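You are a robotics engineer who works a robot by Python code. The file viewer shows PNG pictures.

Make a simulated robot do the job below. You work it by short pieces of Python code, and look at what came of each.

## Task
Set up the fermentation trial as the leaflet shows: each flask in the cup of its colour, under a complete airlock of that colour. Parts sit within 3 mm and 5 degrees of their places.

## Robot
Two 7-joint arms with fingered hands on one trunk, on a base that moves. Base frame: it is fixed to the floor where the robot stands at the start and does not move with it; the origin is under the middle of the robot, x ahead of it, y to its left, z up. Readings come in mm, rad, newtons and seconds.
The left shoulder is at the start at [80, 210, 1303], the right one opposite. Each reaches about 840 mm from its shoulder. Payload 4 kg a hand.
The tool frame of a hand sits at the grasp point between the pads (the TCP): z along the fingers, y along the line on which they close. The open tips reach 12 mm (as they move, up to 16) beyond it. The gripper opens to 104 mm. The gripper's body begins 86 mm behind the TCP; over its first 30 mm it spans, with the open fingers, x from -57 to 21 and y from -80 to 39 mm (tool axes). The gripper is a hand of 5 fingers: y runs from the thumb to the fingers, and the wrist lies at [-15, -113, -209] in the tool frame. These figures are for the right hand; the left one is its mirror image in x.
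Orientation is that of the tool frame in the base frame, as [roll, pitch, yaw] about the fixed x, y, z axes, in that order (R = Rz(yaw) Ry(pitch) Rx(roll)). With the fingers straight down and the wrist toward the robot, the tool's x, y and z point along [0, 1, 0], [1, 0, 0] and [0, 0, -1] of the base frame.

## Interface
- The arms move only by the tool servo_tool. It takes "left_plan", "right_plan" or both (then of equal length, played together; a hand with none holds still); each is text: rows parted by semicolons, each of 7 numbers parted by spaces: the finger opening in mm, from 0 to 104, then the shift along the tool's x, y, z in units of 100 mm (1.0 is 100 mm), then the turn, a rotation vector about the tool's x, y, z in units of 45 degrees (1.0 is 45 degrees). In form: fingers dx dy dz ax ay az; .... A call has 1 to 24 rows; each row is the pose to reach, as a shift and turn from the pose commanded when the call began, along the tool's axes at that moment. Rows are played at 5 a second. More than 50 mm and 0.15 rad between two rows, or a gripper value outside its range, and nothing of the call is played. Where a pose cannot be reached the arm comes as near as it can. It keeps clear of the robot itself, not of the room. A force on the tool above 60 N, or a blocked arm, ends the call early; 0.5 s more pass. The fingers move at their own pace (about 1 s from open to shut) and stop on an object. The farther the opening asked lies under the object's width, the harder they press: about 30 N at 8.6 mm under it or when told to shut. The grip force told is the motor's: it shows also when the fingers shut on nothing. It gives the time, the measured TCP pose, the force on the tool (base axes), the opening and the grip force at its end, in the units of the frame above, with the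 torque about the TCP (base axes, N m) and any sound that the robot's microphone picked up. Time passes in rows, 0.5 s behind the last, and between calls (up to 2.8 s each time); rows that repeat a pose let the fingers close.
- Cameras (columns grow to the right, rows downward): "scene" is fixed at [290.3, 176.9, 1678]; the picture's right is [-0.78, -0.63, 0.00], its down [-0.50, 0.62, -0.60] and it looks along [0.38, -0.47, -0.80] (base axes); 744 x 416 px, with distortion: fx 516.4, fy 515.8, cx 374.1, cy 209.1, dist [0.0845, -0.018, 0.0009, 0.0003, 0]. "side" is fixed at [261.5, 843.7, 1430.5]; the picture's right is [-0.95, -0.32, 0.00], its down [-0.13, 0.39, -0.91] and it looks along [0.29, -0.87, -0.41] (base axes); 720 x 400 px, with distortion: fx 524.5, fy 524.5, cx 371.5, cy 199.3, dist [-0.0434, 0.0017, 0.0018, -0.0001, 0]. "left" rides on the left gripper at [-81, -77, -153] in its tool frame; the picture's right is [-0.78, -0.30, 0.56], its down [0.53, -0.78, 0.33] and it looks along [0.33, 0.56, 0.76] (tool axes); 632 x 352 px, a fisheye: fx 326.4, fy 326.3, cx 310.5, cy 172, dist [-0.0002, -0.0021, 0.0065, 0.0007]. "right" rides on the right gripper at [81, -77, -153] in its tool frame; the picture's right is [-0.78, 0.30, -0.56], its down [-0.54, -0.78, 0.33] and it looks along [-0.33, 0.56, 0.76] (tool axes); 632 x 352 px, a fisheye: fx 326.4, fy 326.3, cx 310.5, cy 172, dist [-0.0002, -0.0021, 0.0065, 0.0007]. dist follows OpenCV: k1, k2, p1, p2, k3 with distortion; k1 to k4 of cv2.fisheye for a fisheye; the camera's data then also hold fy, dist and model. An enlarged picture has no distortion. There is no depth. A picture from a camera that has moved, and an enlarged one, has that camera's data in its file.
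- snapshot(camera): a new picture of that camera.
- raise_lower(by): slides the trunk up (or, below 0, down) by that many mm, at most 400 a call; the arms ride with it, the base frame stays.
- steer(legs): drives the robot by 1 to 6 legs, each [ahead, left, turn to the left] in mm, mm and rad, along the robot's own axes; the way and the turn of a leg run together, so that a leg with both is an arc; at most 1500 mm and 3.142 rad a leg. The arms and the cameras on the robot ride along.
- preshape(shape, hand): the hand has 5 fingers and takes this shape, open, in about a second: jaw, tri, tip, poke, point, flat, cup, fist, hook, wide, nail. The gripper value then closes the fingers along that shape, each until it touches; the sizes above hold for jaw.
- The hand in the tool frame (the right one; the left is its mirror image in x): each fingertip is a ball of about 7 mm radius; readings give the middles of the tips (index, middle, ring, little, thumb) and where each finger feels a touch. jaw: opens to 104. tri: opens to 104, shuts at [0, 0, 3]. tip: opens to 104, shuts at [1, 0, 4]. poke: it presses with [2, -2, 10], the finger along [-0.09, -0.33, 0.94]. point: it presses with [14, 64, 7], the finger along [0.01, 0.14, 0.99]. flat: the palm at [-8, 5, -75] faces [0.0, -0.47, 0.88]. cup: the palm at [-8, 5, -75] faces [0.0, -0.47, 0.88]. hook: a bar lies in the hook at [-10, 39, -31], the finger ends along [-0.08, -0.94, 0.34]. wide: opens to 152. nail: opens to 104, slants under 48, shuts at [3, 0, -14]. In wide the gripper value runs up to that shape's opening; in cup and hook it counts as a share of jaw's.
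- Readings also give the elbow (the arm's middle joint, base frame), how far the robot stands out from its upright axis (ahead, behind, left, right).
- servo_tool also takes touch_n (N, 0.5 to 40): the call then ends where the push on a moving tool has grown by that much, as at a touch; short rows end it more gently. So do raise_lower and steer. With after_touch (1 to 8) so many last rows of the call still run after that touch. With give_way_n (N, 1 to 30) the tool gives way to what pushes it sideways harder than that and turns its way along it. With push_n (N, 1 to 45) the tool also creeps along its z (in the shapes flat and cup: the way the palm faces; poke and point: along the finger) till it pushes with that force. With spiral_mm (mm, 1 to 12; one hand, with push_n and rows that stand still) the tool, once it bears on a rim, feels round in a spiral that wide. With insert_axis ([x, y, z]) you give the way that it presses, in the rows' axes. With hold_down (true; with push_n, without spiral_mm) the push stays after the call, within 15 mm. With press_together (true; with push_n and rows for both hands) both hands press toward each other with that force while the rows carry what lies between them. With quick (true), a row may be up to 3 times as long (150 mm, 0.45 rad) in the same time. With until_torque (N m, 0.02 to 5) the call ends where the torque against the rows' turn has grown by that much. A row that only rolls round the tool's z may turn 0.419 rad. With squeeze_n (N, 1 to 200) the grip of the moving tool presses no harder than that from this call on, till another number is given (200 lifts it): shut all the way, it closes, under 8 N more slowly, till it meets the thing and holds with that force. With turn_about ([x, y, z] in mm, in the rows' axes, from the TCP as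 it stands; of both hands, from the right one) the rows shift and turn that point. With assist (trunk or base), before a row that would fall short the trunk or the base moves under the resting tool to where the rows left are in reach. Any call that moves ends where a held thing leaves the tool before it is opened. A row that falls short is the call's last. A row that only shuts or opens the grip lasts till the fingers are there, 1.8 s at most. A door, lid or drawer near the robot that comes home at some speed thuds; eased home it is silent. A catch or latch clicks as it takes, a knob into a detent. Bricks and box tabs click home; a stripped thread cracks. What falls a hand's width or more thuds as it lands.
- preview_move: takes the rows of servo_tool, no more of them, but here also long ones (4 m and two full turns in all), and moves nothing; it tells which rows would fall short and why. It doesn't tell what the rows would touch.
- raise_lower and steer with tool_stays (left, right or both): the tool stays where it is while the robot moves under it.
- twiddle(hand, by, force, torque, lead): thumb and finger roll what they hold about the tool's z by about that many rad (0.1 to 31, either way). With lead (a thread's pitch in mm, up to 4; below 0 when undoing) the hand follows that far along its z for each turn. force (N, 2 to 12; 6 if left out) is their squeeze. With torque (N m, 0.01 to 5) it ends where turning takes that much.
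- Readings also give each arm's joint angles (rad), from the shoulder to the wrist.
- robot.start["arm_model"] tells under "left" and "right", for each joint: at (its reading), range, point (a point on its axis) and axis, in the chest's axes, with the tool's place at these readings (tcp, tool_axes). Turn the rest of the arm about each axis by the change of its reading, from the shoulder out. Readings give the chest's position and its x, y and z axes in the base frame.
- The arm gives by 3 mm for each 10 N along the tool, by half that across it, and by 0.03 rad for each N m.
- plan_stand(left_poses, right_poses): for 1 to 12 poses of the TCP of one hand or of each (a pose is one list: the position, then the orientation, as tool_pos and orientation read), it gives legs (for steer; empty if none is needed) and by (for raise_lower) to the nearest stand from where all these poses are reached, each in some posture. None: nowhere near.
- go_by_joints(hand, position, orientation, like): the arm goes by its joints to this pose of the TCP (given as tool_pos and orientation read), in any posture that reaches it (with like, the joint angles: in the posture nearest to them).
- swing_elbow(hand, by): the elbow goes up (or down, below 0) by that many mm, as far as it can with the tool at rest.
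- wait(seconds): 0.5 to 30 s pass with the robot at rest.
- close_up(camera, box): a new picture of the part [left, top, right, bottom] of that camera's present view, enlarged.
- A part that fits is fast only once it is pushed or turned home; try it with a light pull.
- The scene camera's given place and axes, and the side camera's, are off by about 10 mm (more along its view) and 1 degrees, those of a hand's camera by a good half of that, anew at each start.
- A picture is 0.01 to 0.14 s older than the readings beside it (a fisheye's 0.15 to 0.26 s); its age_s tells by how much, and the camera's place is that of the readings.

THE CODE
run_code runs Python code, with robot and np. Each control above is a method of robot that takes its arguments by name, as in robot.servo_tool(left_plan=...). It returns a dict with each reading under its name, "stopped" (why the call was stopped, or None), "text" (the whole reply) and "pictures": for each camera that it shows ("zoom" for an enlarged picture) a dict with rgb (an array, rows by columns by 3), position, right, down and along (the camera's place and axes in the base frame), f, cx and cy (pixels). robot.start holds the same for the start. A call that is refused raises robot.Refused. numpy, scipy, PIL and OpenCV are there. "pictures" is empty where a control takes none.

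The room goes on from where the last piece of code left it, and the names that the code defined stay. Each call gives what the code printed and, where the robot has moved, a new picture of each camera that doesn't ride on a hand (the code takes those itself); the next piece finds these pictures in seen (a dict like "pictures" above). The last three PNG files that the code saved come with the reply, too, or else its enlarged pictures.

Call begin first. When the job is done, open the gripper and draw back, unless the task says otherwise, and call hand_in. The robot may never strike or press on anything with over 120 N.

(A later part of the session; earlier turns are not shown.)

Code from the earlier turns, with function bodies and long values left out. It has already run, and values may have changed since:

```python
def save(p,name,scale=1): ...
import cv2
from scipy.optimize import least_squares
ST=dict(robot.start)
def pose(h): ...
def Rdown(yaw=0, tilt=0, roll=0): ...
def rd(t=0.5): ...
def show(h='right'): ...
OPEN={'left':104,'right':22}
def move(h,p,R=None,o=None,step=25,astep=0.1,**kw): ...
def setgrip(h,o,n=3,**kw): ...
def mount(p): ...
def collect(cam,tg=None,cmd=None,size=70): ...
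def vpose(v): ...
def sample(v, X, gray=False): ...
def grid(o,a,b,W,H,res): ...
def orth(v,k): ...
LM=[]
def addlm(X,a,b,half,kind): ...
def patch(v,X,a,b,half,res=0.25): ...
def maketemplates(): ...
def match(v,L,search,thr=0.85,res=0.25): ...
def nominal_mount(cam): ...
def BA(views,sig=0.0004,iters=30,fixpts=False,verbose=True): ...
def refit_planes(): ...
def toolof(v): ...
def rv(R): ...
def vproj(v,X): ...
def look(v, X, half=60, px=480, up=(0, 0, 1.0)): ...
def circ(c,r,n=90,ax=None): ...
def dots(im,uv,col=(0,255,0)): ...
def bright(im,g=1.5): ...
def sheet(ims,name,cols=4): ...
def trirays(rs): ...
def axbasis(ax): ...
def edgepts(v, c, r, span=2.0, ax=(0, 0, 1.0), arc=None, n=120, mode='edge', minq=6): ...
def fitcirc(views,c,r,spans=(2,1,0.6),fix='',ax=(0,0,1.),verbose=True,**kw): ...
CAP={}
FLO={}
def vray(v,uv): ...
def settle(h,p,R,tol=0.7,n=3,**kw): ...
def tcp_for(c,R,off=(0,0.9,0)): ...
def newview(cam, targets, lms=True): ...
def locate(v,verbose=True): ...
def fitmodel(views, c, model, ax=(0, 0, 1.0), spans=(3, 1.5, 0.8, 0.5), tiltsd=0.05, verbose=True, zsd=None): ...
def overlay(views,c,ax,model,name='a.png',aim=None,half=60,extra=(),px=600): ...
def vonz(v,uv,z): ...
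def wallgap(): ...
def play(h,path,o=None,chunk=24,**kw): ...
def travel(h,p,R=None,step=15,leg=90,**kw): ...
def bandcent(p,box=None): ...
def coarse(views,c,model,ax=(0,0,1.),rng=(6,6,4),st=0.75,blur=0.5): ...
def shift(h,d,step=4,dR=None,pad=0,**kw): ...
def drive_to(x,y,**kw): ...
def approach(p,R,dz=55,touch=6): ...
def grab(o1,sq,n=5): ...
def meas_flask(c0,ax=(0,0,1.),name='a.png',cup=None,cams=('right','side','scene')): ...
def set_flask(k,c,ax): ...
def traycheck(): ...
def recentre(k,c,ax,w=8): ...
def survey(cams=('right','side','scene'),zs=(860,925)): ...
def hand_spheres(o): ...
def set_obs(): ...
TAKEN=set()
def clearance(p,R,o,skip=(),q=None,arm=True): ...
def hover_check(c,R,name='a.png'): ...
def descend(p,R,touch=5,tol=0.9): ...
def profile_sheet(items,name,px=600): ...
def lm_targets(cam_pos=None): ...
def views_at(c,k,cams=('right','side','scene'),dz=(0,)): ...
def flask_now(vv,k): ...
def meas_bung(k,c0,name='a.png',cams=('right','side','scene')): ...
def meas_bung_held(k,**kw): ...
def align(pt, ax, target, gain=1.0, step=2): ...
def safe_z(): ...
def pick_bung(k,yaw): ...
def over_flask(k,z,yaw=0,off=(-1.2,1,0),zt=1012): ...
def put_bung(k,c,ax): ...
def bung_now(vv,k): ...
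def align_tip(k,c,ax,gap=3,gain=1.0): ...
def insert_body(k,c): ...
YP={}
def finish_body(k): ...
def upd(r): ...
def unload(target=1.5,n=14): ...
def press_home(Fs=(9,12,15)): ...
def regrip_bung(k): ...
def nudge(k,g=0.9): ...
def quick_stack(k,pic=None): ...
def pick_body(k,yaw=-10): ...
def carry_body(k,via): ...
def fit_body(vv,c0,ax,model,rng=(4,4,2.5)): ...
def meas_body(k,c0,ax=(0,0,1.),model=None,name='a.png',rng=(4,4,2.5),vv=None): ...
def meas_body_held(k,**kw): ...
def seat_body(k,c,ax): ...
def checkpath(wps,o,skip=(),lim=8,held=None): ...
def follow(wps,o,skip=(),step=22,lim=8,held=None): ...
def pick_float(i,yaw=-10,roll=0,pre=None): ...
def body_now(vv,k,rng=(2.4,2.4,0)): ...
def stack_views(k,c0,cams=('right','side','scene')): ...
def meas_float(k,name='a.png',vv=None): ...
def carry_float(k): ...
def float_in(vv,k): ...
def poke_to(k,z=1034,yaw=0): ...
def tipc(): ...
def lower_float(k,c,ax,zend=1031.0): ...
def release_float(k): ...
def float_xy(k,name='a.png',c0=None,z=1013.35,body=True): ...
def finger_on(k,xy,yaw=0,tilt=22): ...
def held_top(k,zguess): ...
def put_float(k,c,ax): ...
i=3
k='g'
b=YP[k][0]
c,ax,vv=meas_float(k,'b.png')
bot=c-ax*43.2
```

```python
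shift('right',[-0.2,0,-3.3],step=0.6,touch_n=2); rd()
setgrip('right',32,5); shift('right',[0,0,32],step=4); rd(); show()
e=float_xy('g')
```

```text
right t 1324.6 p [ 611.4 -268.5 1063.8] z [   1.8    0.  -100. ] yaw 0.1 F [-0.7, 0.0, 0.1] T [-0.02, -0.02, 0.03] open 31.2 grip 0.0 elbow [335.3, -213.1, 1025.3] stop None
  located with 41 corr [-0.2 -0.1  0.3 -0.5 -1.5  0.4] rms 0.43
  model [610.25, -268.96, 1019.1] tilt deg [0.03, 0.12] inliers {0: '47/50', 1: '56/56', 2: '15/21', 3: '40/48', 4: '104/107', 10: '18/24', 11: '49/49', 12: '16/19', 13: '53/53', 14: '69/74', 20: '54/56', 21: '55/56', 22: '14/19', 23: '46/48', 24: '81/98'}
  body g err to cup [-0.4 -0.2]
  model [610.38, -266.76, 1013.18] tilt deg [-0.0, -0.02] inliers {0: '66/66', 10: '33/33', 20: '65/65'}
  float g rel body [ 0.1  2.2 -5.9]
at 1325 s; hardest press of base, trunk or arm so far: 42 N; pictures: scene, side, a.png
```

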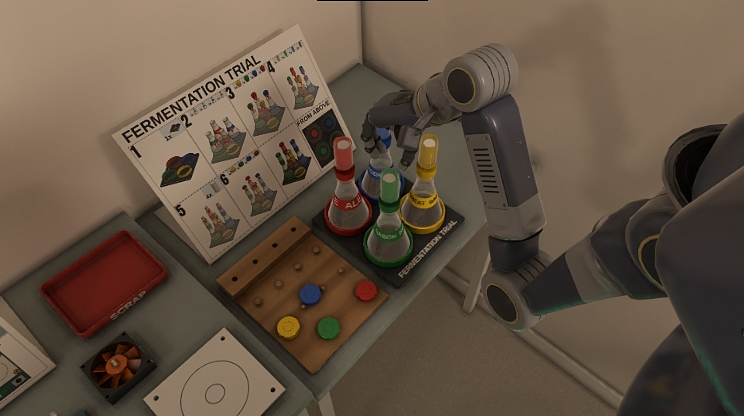

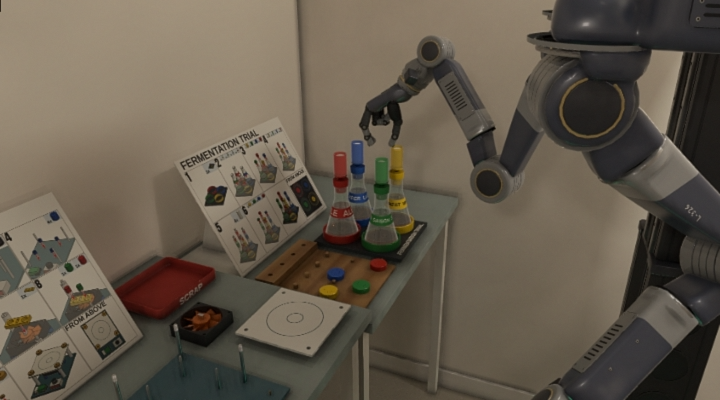

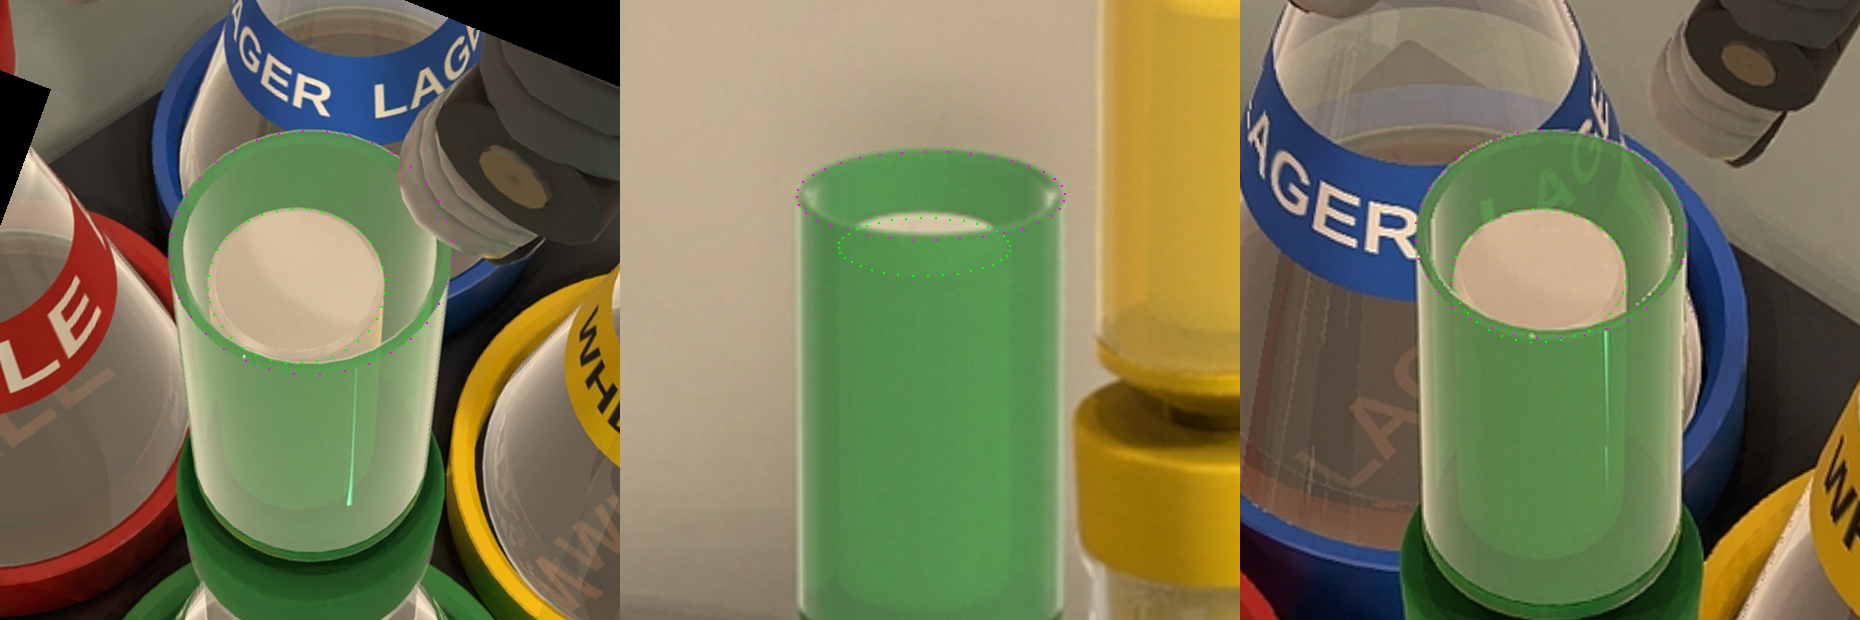

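```python
shift('right',[0,0,18],step=6)
r=robot.preshape(shape='poke',hand='right'); upd(r); OPEN['right']=0; rd(1)
def drag_float(k,e,yaw=0,tilt=22,gain=0.85):
    b=YP[k][0]
    finger_on(k,b[:2]+e[:2]*0.5+[0.5,0],yaw,tilt)
    f=ST['right_mean force'][2]
    e=float_xy(k,'b.png')
    if f>1.2: shift('right',[0,0,min(0.7*(f-0.8),1.2)],step=0.35)
    rd(1); print(ST['right_mean force'])
    shift('right',[-e[0]*gain,-e[1]*gain,0],step=0.3); rd(1); print(ST['right_mean force'],ST['right_touch'])
    shift('right',[0,0,4],step=0.8); shift('right',[0,0,34],step=6); rd()
    return float_xy(k)
R=Rdown(0,22); print(clearance(np.r_[YP['g'][0][:2],1022],R,0,skip=('Fg',)))
e=drag_float('g',e)
```

```text
([(55.0, 'Fy', 'hand44'), (72.2, 'Fr', 'hand15'), (103.1, 'Fb', 'hand45')], 'ik 0 q [0.23, 0.01, 0.18, 2.1, 0.39, -1.15, -0.39] elbow [201.0, -184.0, 1002.0]')
ik 0 q [0.23, 0.07, 0.19, 2.14, 0.38, -1.25, -0.37] elbow [218.0, -188.0, 1001.0]
right t 1332.6 p [ 608.5 -269.2 1044.3] z [ 38.   -0.  -92.5] yaw 0.1 F [0.0, 0.2, 0.0] T [-0.02, -0.03, 0.01] open 0.0 grip 0.2 elbow [216.1, -186.9, 1002.9] stop None
STOPPED stopped in row 17 (right hand): the force on the tool changed by as much as was asked; the commanded pose now lies on the row's line, as far along as the tool got
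right t 1338.8 p [ 608.6 -269.4 1021.2] z [ 38.   -0.1 -92.5] yaw 0.0 F [0.5, -0.2, 2.3] T [0.0, -0.02, 0.04] open 0.0 grip 0.1 elbow [197.8, -183.8, 1001.7] stop None
tip [ 610.3 -266.9 1018.3] [-0.19, -0.18, 1.49] [[3.8, 0.6, 10.5], None, None, None, None]
  located with 30 corr [ 0.5 -1.1  0.6 -0.2  1.6 -1.7] rms 0.42
  model [610.45, -268.96, 1019.1] tilt deg [0.15, 0.17] inliers {0: '53/54', 1: '54/56', 2: '18/22', 3: '40/42', 4: '76/78', 10: '22/29', 11: '50/51', 12: '14/19', 13: '53/53', 14: '59/65', 20: '54/54', 21: '57/57', 22: '16/18', 23: '47/47', 24: '58/67'}
  body g err to cup [-0.2 -0.2]
  model [610.17, -267.3, 1013.09] tilt deg [0.01, 0.03] inliers {0: '36/42', 10: '38/38', 20: '23/50'}
  float g rel body [-0.3  1.7 -6. ]
[-0.08, 0.01, -0.12]
[-0.19, 0.24, 0.08] [[3.8, 0.6, 10.5], None, None, None, None]
  located with 33 corr [-0.1 -0.7  0.  -1.   0.5 -0.8] rms 0.34
  model [610.12, -269.0, 1019.07] tilt deg [-0.05, 0.14] inliers {0: '53/54', 1: '56/56', 2: '21/24', 3: '41/46', 4: '115/118', 10: '24/24', 11: '48/52', 12: '14/19', 13: '51/53', 14: '58/67', 20: '56/56', 21: '54/55', 22: '16/19', 23: '46/46', 24: '87/100'}
  body g err to cup [-0.5 -0.2]
  model [610.53, -268.11, 1012.98] tilt deg [-0.0, -0.01] inliers {0: '66/66', 10: '28/32', 20: '65/65'}
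  float g rel body [ 0.4  0.9 -6.1]
at 1347 s; hardest press of base, trunk or arm so far: 42 N; pictures: scene, side, b.png, a.png
```

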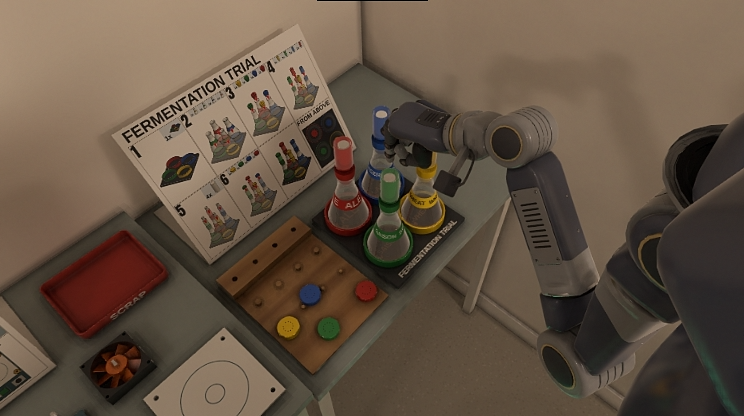

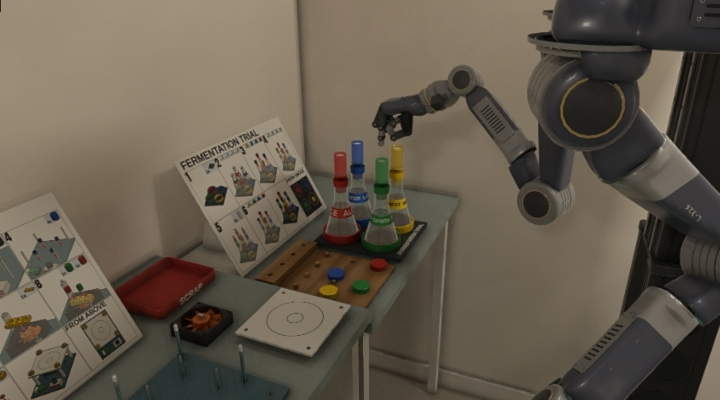

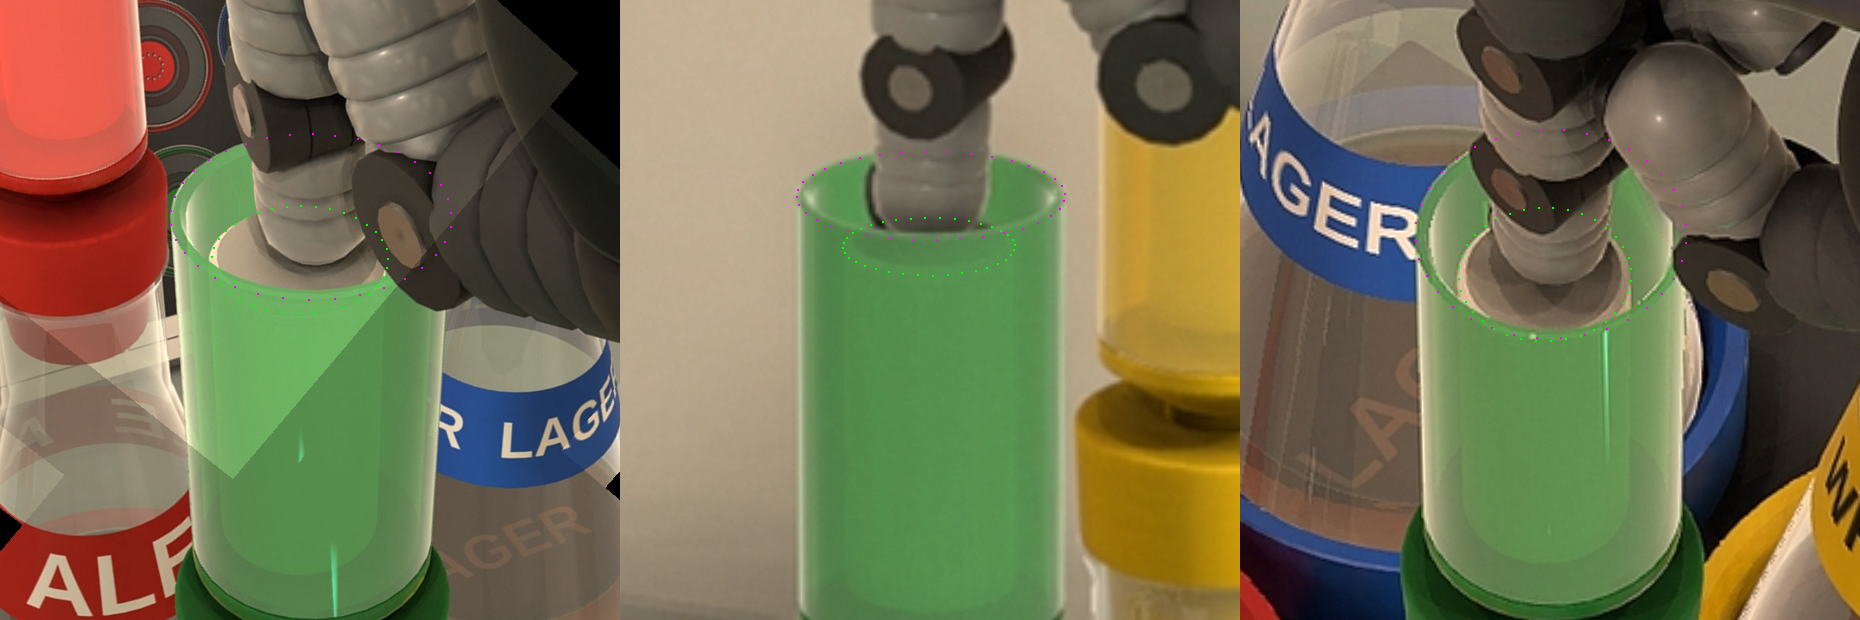

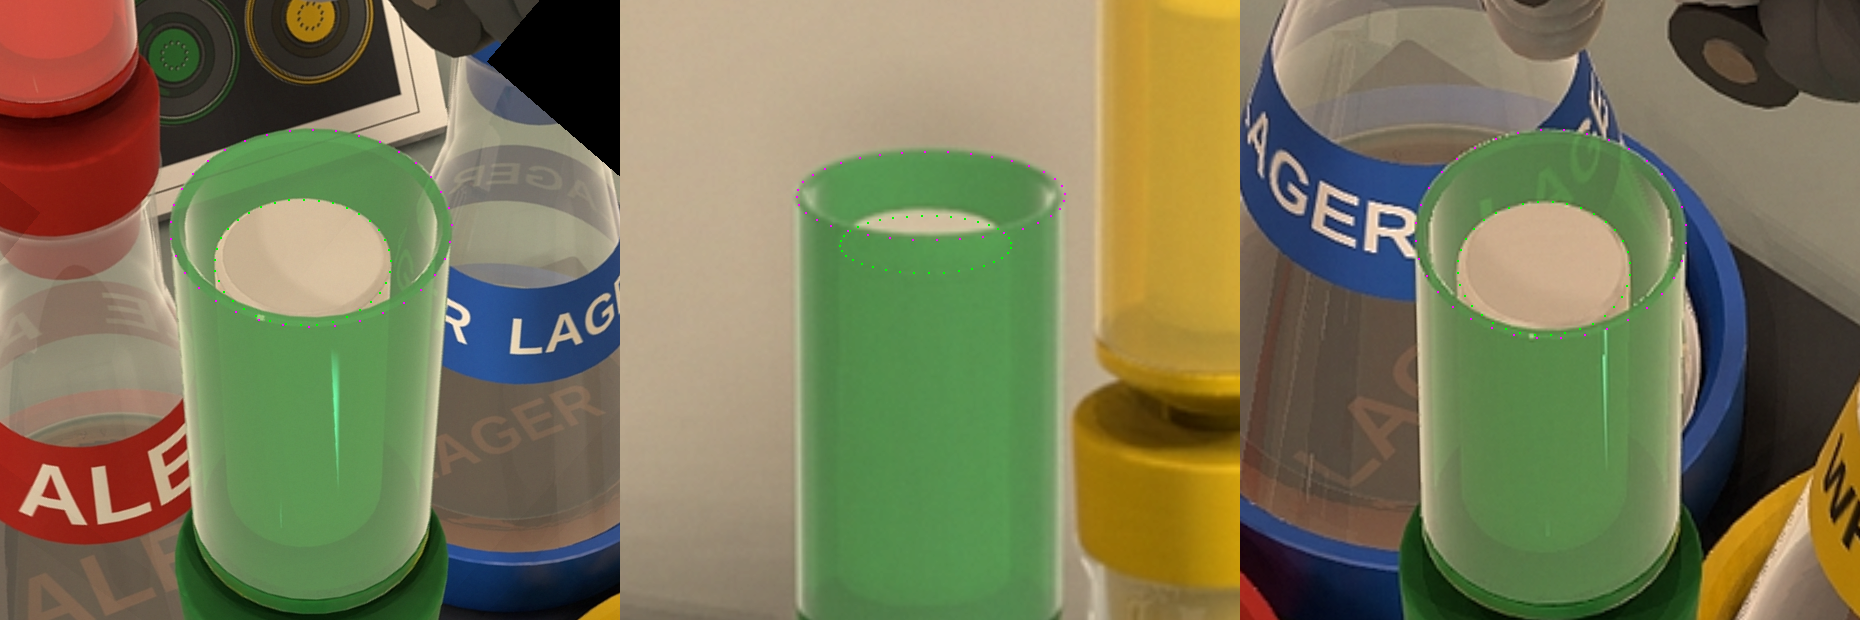

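```python
R=Rdown(0,22); print(clearance(np.r_[YP['r'][0][:2],1020],R,0,skip=('Fr',)))
travel('right',np.r_[YP['r'][0][:2],1062],R,step=12); rd()
e=float_xy('r')
e=drag_float('r',e,gain=1.0)
```

```text
([(41.0, 'Fg', 'hand32'), (53.4, 'Fb', 'hand44'), (83.8, 'Fy', 'hand65')], 'ik 0 q [0.15, 0.34, 0.18, 1.72, 0.28, -1.08, -0.36] elbow [297.0, -201.0, 1014.0]')
  located with 25 corr [ 0.5 -0.3 -0.4  0.4 -0.1 -0.8] rms 0.29
  model [719.85, -276.85, 1019.1] tilt deg [-0.07, 0.14] inliers {0: '54/55', 1: '54/55', 2: '23/24', 3: '52/52', 4: '116/118', 10: '28/33', 11: '43/43', 12: '11/20', 13: '44/44', 14: '63/66', 20: '53/54', 21: '52/54', 22: '19/22', 23: '53/53', 24: '83/92'}
  body r err to cup [-0.4 -0. ]
  model [719.65, -279.07, 1013.36] tilt deg [-0.01, 0.01] inliers {0: '66/66', 10: '21/25', 20: '66/66'}
  float r rel body [-0.2 -2.2 -5.7]
ik 0 q [0.17, 0.39, 0.18, 1.76, 0.27, -1.17, -0.34] elbow [311.0, -205.0, 1018.0]
right t 1354.5 p [ 716.3 -279.5 1042.3] z [ 37.4   0.1 -92.7] yaw -0.3 F [0.2, 0.0, -0.4] T [0.03, 0.02, -0.03] open 0.0 grip 0.0 elbow [303.4, -204.5, 1015.1] stop None
STOPPED stopped in row 17 (right hand): the force on the tool changed by as much as was asked; the commanded pose now lies on the row's line, as far along as the tool got
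right t 1360.9 p [ 716.8 -280.7 1021.7] z [ 37.4   0.1 -92.7] yaw -0.3 F [0.3, -0.1, 1.6] T [-0.01, 0.0, 0.02] open 0.0 grip 0.1 elbow [297.5, -202.0, 1013.3] stop None
tip [ 718.5 -278.2 1018.8] [-0.23, 0.25, 0.88] [[1.7, -2.6, 8.4], None, None, None, None]
  located with 23 corr [ 0.7 -0.2  0.7  0.1 -0.  -1. ] rms 0.37
  model [720.14, -277.2, 1018.9] tilt deg [0.08, 0.04] inliers {0: '55/55', 1: '53/54', 2: '19/24', 3: '49/49', 4: '65/72', 10: '21/26', 11: '41/41', 12: '15/20', 13: '46/46', 14: '57/61', 20: '56/56', 21: '53/55', 22: '19/22', 23: '56/56', 24: '43/50'}
  body r err to cup [-0.1 -0.4]
  model [718.86, -278.91, 1012.89] tilt deg [-0.0, -0.01] inliers {0: '41/46', 10: '38/39', 20: '33/37'}
  float r rel body [-1.3 -1.7 -6. ]
[0.27, -0.08, 0.29]
[0.09, -0.02, 0.79] [[3.9, -0.2, 10.0], None, None, None, None]
  located with 24 corr [ 0.1 -0.5  0.7 -0.4 -0.6 -0.3] rms 0.31
  model [720.14, -277.45, 1018.74] tilt deg [0.01, -0.03] inliers {0: '55/56', 1: '54/55', 2: '18/22', 3: '50/50', 4: '107/118', 10: '10/21', 11: '44/47', 12: '18/20', 13: '52/52', 14: '51/52', 20: '49/56', 21: '53/54', 22: '18/22', 23: '56/56', 24: '57/82'}
  body r err to cup [-0.1 -0.6]
  model [719.61, -277.17, 1012.81] tilt deg [0.01, 0.02] inliers {0: '65/65', 10: '24/26', 20: '35/56'}
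  float r rel body [-0.5  0.3 -5.9]
at 1370 s; hardest press of base, trunk or arm so far: 42 N; pictures: scene, side, b.png, a.png
```

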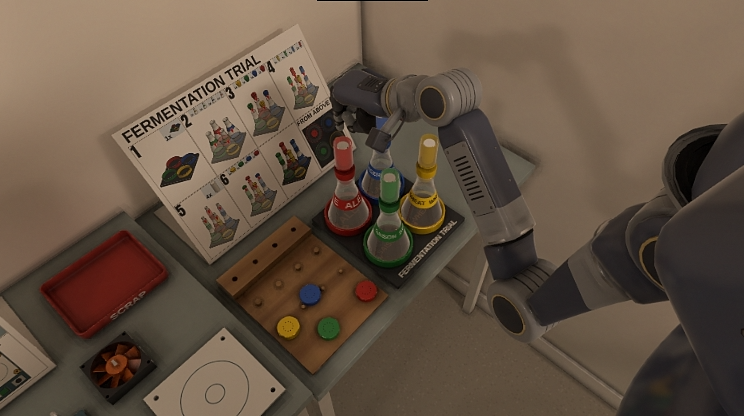

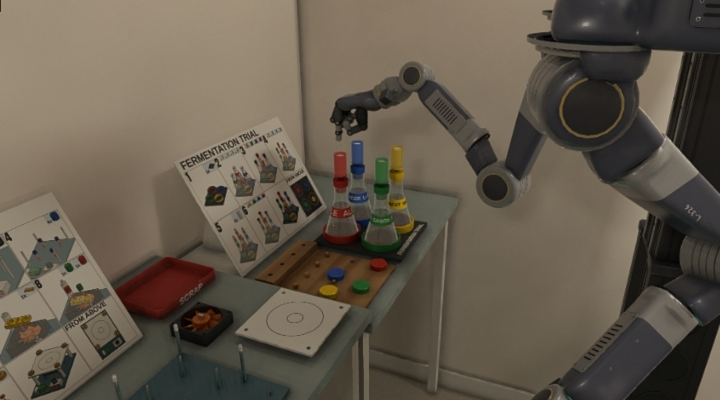

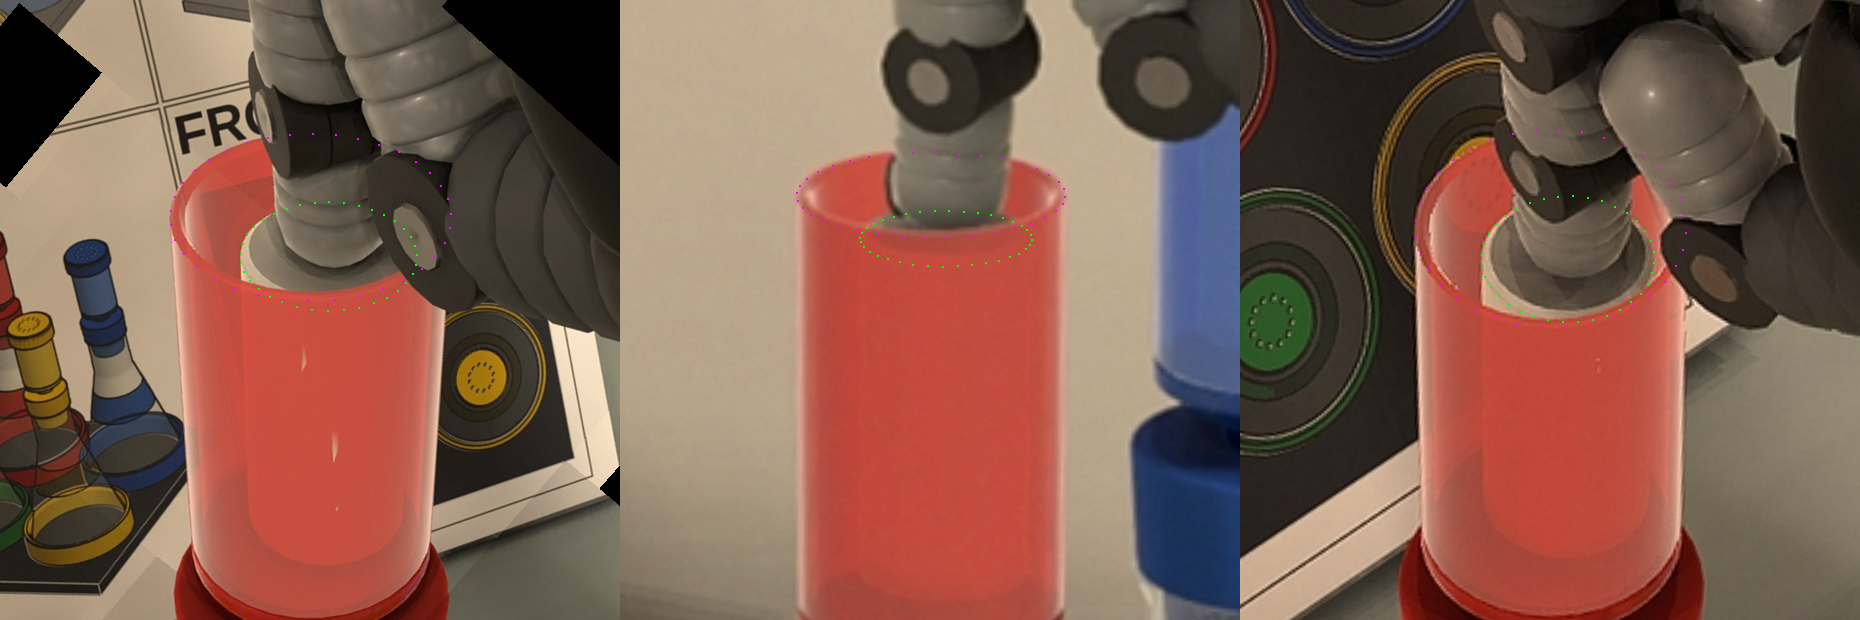

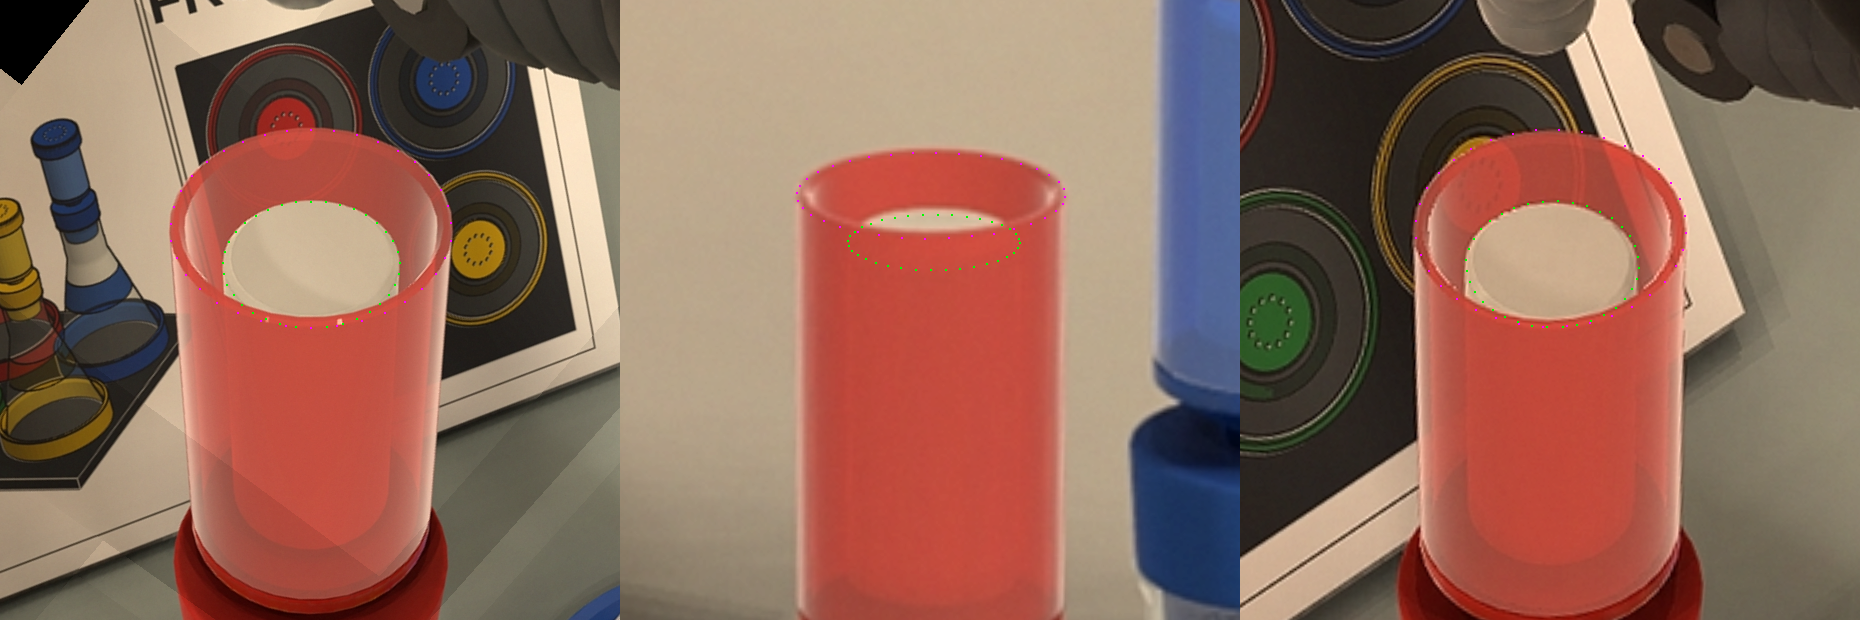

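```python
move('right',np.array([715,-260,1085.]),Rdown(0),step=8,astep=0.08)
r=robot.preshape(shape='tri',hand='right'); upd(r); setgrip('right',58,4); show()
print(CAP); print([ (L.get('kind'),L.get('name'),L.get('gone')) for L in (LM.values() if isinstance(LM,dict) else LM)][:60])
follow([([690,-100,1065],Rdown(-10)),([CAP['b'][0],CAP['b'][1],870],Rdown(-10))],58)
rd(); show()
def board_views(c0):
    vv=[newview('right',[(c0,35)]+[(np.r_[CAP[k][:3]],30) for k in CAP if ('cap',k) not in TAKEN]+lm_targets())]
    for cam in('side','scene'): vv.append(newview(cam,[(c0,30)]))
    return vv
c0=np.array(CAP['b'][:3]); vv=board_views(c0)
overlay(vv,np.r_[c0[:2],800.5],np.array([0,0,1.]),[(0,19.75),(-11.5,19.75)],'a.png',half=45,px=620)
```

```text
right t 1374.5 p [ 713.6 -260.2 1085.3] z [  -0.4   -0.9 -100. ] yaw -0.2 F [-0.5, -0.1, 0.1] T [-0.01, 0.03, 0.0] open 58.0 grip 0.1 elbow [406.1, -216.8, 1066.7] stop None
{'y': array([650.1, -21.8, 800.5,  19.7]), 'b': array([662.7, -93.8, 800.6,  19.8]), 'g': array([590.9, -64.1, 800.4,  19.8]), 'r': array([ 583.7, -163.8,  800.6,   19.8])}
[('tray', None, None), ('tray', None, None), ('tray', None, None), ('tray', None, None), ('tray', None, None), ('tray', None, None), ('tray', None, None), ('tray', None, None), ('tray', None, None), ('tray', None, None), ('tray', None, None), ('tray', None, None), ('tray', None, None), ('tray', None, None), ('tray', None, None), ('tray', None, None), ('tray', None, None), ('tray', None, None), ('tray', None, None), ('cap', None, None), ('cap', None, None), ('cap', None, None), ('cap', None, None), ('leaf', None, None), ('leaf', None, None), ('leaf', None, None), ('leaf', None, None), ('leaf', None, None), ('leaf', None, None), ('leaf', None, None), ('leaf', None, None), ('leaf', None, None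), ('leaf', None, None), ('leaf', None, None), ('leaf', None, None), ('leaf', None, None), ('leaf', None, None), ('leaf', None, None), ('leaf', None, None), ('leaf', None, None), ('leaf', None, None), ('leaf', None, None), ('leaf', None, None), ('leaf', None, None), ('leaf', None, None), ('leaf', None, None), ('leaf', None, None), ('leaf', None, None), ('leaf', None, None), ('leaf', None, None), ('leaf', None, None), ('leaf', None, None), ('leaf', None, None), ('leaf', None, None), ('leaf', None, None), ('leaf', None, None), ('leaf', None, None), ('leaf', None, None), ('leaf', None, None), ('leaf', None, None)]
path clearance (54.9, 'Fr', 'hand12', [710.0, -237.0, 1082.0])
right t 1381.6 p [660.6 -94.1 870.6] z [   0.1    0.1 -100. ] yaw -10.0 F [0.2, 0.4, 0.4] T [0.0, 0.01, 0.01] open 58.0 grip 0.0 elbow [268.5, -183.1, 1005.7] stop None
  located with 34 corr [ 0.9 -0.5 -0.5 -0.6 -1.3  0.6] rms 0.33
at 1382 s; hardest press of base, trunk or arm so far: 42 N; pictures: scene, side, a.png
```

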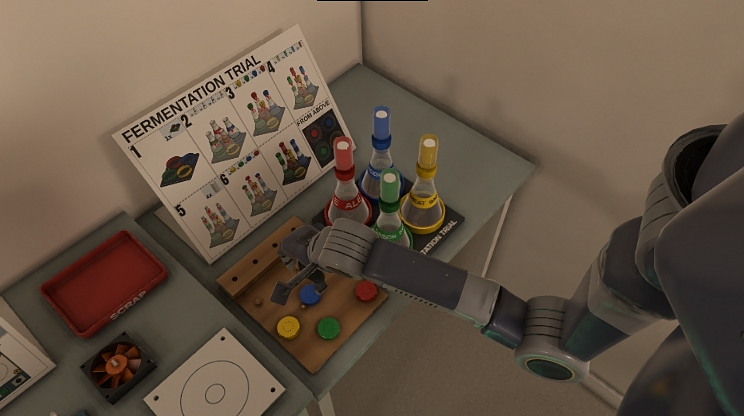

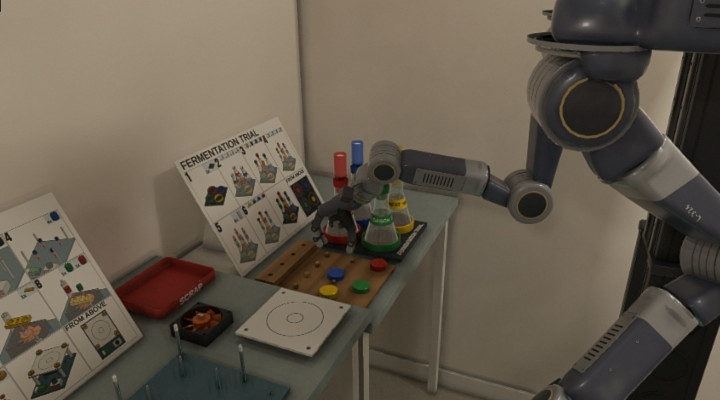

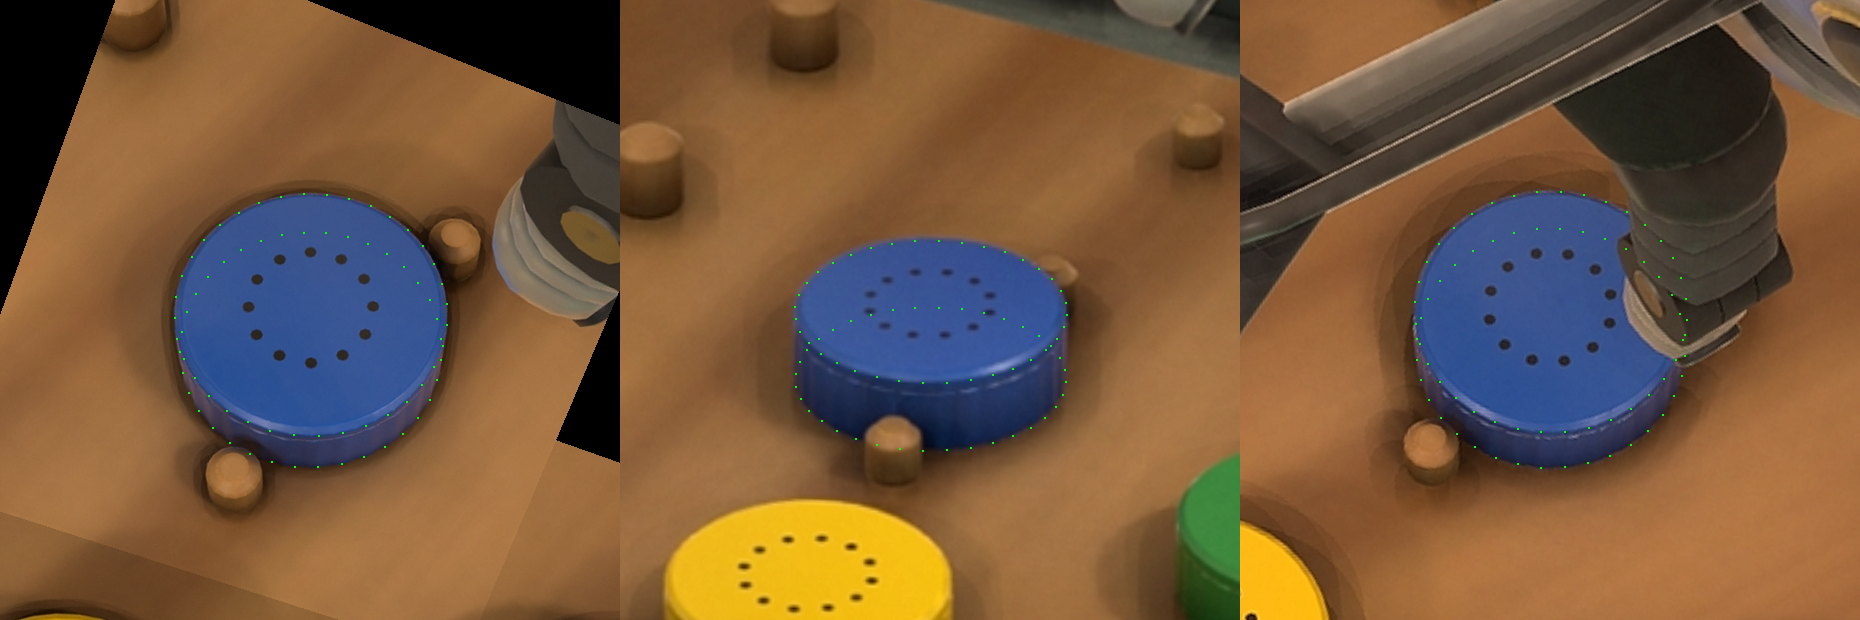

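```python
RD=9.0
def dot_rays(v,c,ax,rmin=5.5,rmax=13):
    # dark blobs in the plane of the cap top
    ax=np.array(ax,float); a=np.cross([0,1,0],ax); a/=np.linalg.norm(a); b=np.cross(ax,a); res=0.1; n=300
    o=c-a*15-b*15; im,ok=sample(v,grid(o,a,b,n,n,res)); g=im.astype(np.float32).max(2)
    gb=cv2.GaussianBlur(g,(0,0),2.5); bg=cv2.morphologyEx(gb,cv2.MORPH_CLOSE,cv2.getStructuringElement(cv2.MORPH_ELLIPSE,(35,35)))
    d=(bg-gb)/np.maximum(bg,8); m=(d>0.5*np.percentile(d,99.0)).astype(np.uint8); nl,lab,st,_=cv2.connectedComponentsWithStats(m); out=[]; tc=vpose(v)[0]
    for i in range(1,nl):
        if not(60<st[i,4]<800) or max(st[i,2:4])>42: continue
        yy,xx=np.nonzero(lab==i); w=d[yy,xx]; u=(xx@w)/w.sum(); t=(yy@w)/w.sum(); P=grid(o,a,b,2,2,res).reshape(-1,3)[0]+a*u*res+b*t*res
        if rmin<np.linalg.norm(P-c)<rmax: out.append((tc,(P-tc)/np.linalg.norm(P-tc)))
    return out
def fit_dots(vv,c,ax=(0,0,1.),rd_=None,tiltsd=0.2,fixr=True,it=2):
    ax=np.array(ax,float); x=np.r_[c,ax[0]/ax[2]*20,ax[1]/ax[2]*20,RD]; x0=x.copy()
    def A(x): a=np.array([x[3]/20,x[4]/20,1]); return a/np.linalg.norm(a)
    for _ in range(it):
        O=[];D=[];I=[]
        for iv,v in enumerate(vv):
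            for o,d in dot_rays(v,x[:3],A(x)): O.append(o);D.append(d);I.append(iv)
        O,D,I=map(np.array,(O,D,I))
        def loc(y):
            n=A(y); a=np.cross([0,1,0],n); a/=np.linalg.norm(a); b=np.cross(n,a); P=O+D*(((y[:3]-O)@n)/(D@n))[:,None]-y[:3]; return P@a+1j*(P@b)
        def f0(y): return np.r_[np.abs(loc(y))-y[5],(y[3:5]-x0[3:5])/20/0.03*0.3,(y[5]-RD)*(30 if fixr else 0.01),(y[2]-x0[2])*0.05]
        x=least_squares(f0,x,loss='cauchy',f_scale=0.5).x
        z=loc(x); ph=np.angle(np.sum(np.exp(12j*np.angle(z))))/12; kk=np.round((np.angle(z)-ph)/(np.pi/6))
        def f(y):
            e=loc(y)-y[5]*np.exp(1j*(y[6]+kk*np.pi/6)); return np.r_[e.real,e.imag,(y[3:5]-x0[3:5])/20/tiltsd*0.1,(y[5]-RD)*(30 if fixr else 0.01)]
        s=least_squares(f,np.r_[x,ph],loss='cauchy',f_scale=0.3); x=s.x[:6]
    e=np.hypot(s.fun[:len(I)],s.fun[len(I):2*len(I)])
    print('  dots',x[:3].round(2).tolist(),'tilt',np.degrees(x[3:5]/20).round(2).tolist(),'r',x[5].round(2),'phase',np.degrees(s.x[6]).round(1),{vv[i]['cam']:f'{(e[I==i]<0.4).sum()}/{(I==i).sum()}' for i in np.unique(I)},'med',np.median(e).round(2))
    return x[:3],A(x)
for k in 'bygr':
    cc,aa=fit_dots(vv,np.r_[CAP[k][:2],801.4],fixr=False)
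    CM=[(-0.9,19.75,dict(arc=(-1,0.0),minq=4)),(-12.4,19.75,dict(arc=(0.1,1),minq=4))]
    fitmodel(vv,cc,CM,spans=(1.2,0.8,0.5),tiltsd=0.1)
print([ {kk:vv_ for kk,vv_ in L.items() if not hasattr(vv_,'shape') or np.size(vv_)<5} for L in LM if L['kind']=='cap'])
```

```text
dots [662.65, -93.8, 801.71] tilt [-0.04, 0.1] r 8.99 phase 7.1 {'right': '12/12', 'side': '12/12', 'scene': '12/13'} med 0.05
  model [662.54, -93.66, 801.63] tilt deg [-0.35, 0.67] inliers {0: '60/60', 1: '49/52', 10: '59/60', 11: '47/49', 20: '45/52', 21: '48/51'}
  dots [650.06, -21.76, 801.59] tilt [0.04, 0.09] r 8.99 phase 11.7 {'right': '12/12', 'side': '12/12', 'scene': '7/7'} med 0.02
  model [649.98, -21.64, 801.42] tilt deg [-0.53, 1.01] inliers {0: '60/60', 1: '53/55', 10: '60/60', 11: '28/29', 20: '53/54', 21: '4/4'}
  dots [590.97, -64.07, 801.64] tilt [-0.02, 0.16] r 8.98 phase -4.2 {'right': '12/12', 'side': '12/12', 'scene': '6/6'} med 0.02
  model [590.93, -63.94, 801.41] tilt deg [-0.04, 1.08] inliers {0: '60/60', 1: '38/52', 10: '54/59', 11: '47/50', 20: '42/48'}
  dots [583.72, -163.72, 801.83] tilt [-0.08, 0.08] r 8.99 phase -4.1 {'side': '12/12', 'scene': '12/12'} med 0.06
  model [583.67, -163.63, 801.77] tilt deg [-0.31, 1.08] inliers {10: '57/60', 11: '53/54', 20: '33/37', 21: '35/36'}
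[{'X': array([649.8, -21.7, 801.6]), 'a': array([ 0., -1.,  0.]), 'b': array([-1.,  0.,  0.]), 'half': (13, 13), 'kind': 'cap', 'd0': array([-0.2,  0.2,  1. ]), 'ok': True}, {'X': array([663. , -93.8, 801.7]), 'a': array([ 0., -1.,  0.]), 'b': array([-1.,  0.,  0.]), 'half': (13, 13), 'kind': 'cap', 'd0': array([-0.1,  0.2,  1. ]), 'ok': True}, {'X': array([591.7, -64.5, 801.5]), 'a': array([ 0., -1.,  0.]), 'b': array([-1.,  0.,  0.]), 'half': (13, 13), 'kind': 'cap', 'd0': array([-0.1,  0.2,  1. ]), 'ok': True}, {'X': array([ 583.7, -164.1,  801.6]), 'a': array([ 0., -1.,  0.]), 'b': array([-1.,  0.,  0.]), 'half': (13, 13), 'kind': 'cap', 'd0': array([-0. ,  0.2,  1. ]), 'ok': True}]
at 1382 s; hardest press of base, trunk or arm so far: 42 N; pictures: none, as the robot has not moved
```

```python
n=np.array([0.8635,-0.0697,-0.4995]); P0=np.array([921.8,-247.4,909.8]); a=np.cross(n,[0,0,1.]); a/=np.linalg.norm(a); bdn=np.cross(n,a)
print(a,bdn)
if bdn[2]>0: bdn=-bdn
def onleaf(u,w): return P0+a*u+bdn*w
T=[(onleaf(u,w),22) for u in(-30,35,100,165) for w in(0,65,130)]
v=newview('scene',T)
im,ok=sample(v,grid(onleaf(-70,-30),a,bdn,1500,950,0.2)); save({'rgb':bright(im)},'a.png')
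```

```text
[-0.1 -1.   0. ] [-0.5  0.  -0.9]
at 1382 s; hardest press of base, trunk or arm so far: 42 N; pictures: a.png
```

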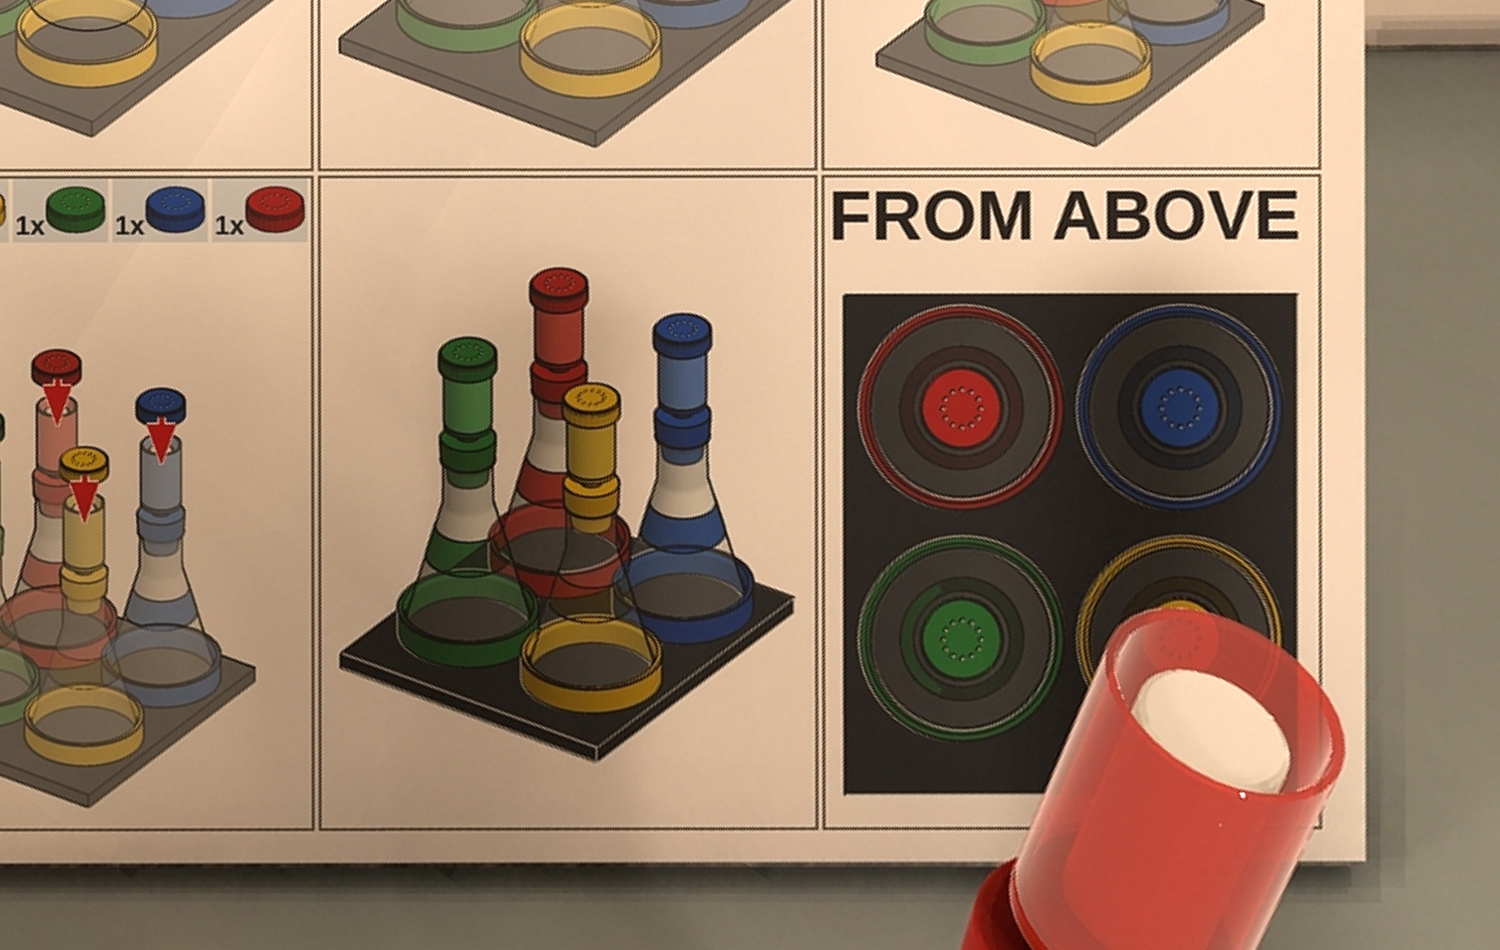

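```python
CAPC={'b':np.array([662.65,-93.8,801.65]),'y':np.array([650.06,-21.76,801.65]),'g':np.array([590.97,-64.07,801.65]),'r':np.array([583.72,-163.72,801.65])}
CAPLM={k:[L for L in LM if L['kind']=='cap' and np.linalg.norm(L['X'][:2]-CAPC[k][:2])<5][0] for k in CAPC}
def cap_down(k,yaw,roll=0,o=52):
    R=Rdown(yaw,0,roll); pg=np.r_[CAPC[k][:2],797.6]-R@np.array([-0.3,0.7,3.5])
    print(clearance(pg,R,o,skip=('cap'+k,)))
    setgrip('right',o,2)
    follow([(pg+[0,0,30],R)],o)
    move('right',pg+[0,0,14],R,step=5); rd(); e=pg-pose('right')[0]
    shift('right',[e[0]*0.6,e[1]*0.6,-8],step=2,touch_n=3)
    r=shift('right',[0,0,-9],step=0.6,touch_n=2); rd(); show(); print('err',pose('right')[0]-pg,ST['right_touch'],ST['right_fingertips'])
    return R,pg
R,pg=cap_down('b',-4)
vv=board_views(CAPC['b']); overlay(vv,CAPC['b']-[0,0,0.9],np.array([0,0,1.]),[(0,19.75),(-11.5,19.75)],'a.png',half=48,px=620)
```

```text
([(14.9, 'capg', 'hand26'), (45.2, 'capy', 'hand24'), (54.6, 'capr', 'hand27')], 'ik 0 q [-0.21, 0.21, -0.08, 1.3, -0.25, -0.92, 0.45] elbow [259.0, -185.0, 1006.0]')
path clearance (22.5, 'capb', 'hand12', [662.0, -93.0, 831.0])
STOPPED stopped in row 15 (right hand): the force on the tool changed by as much as was asked; the commanded pose now lies on the row's line, as far along as the tool got
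right t 1391.0 p [661.6 -94.6 800.5] z [   0.1    0.3 -100. ] yaw -4.0 F [0.0, 0.1, 1.1] T [0.0, 0.01, -0.01] open 52.1 grip 0.1 elbow [256.3, -188.7, 1005.8] stop None
err [-0.4 -1.1 -0.6] [None, None, None, None, [3.9, -37.8, 12.2]] [[8.7, 32.7, 4.1], [-8.8, 33.0, 3.9], [-25.2, -7.1, -54.9], [-36.6, -8.4, -61.8], [0.6, -34.6, 3.5]]
  located with 40 corr [ 0.2 -0.  -0.2  0.7 -0.5  0.4] rms 0.26
at 1391 s; hardest press of base, trunk or arm so far: 42 N; pictures: scene, side, a.png
```

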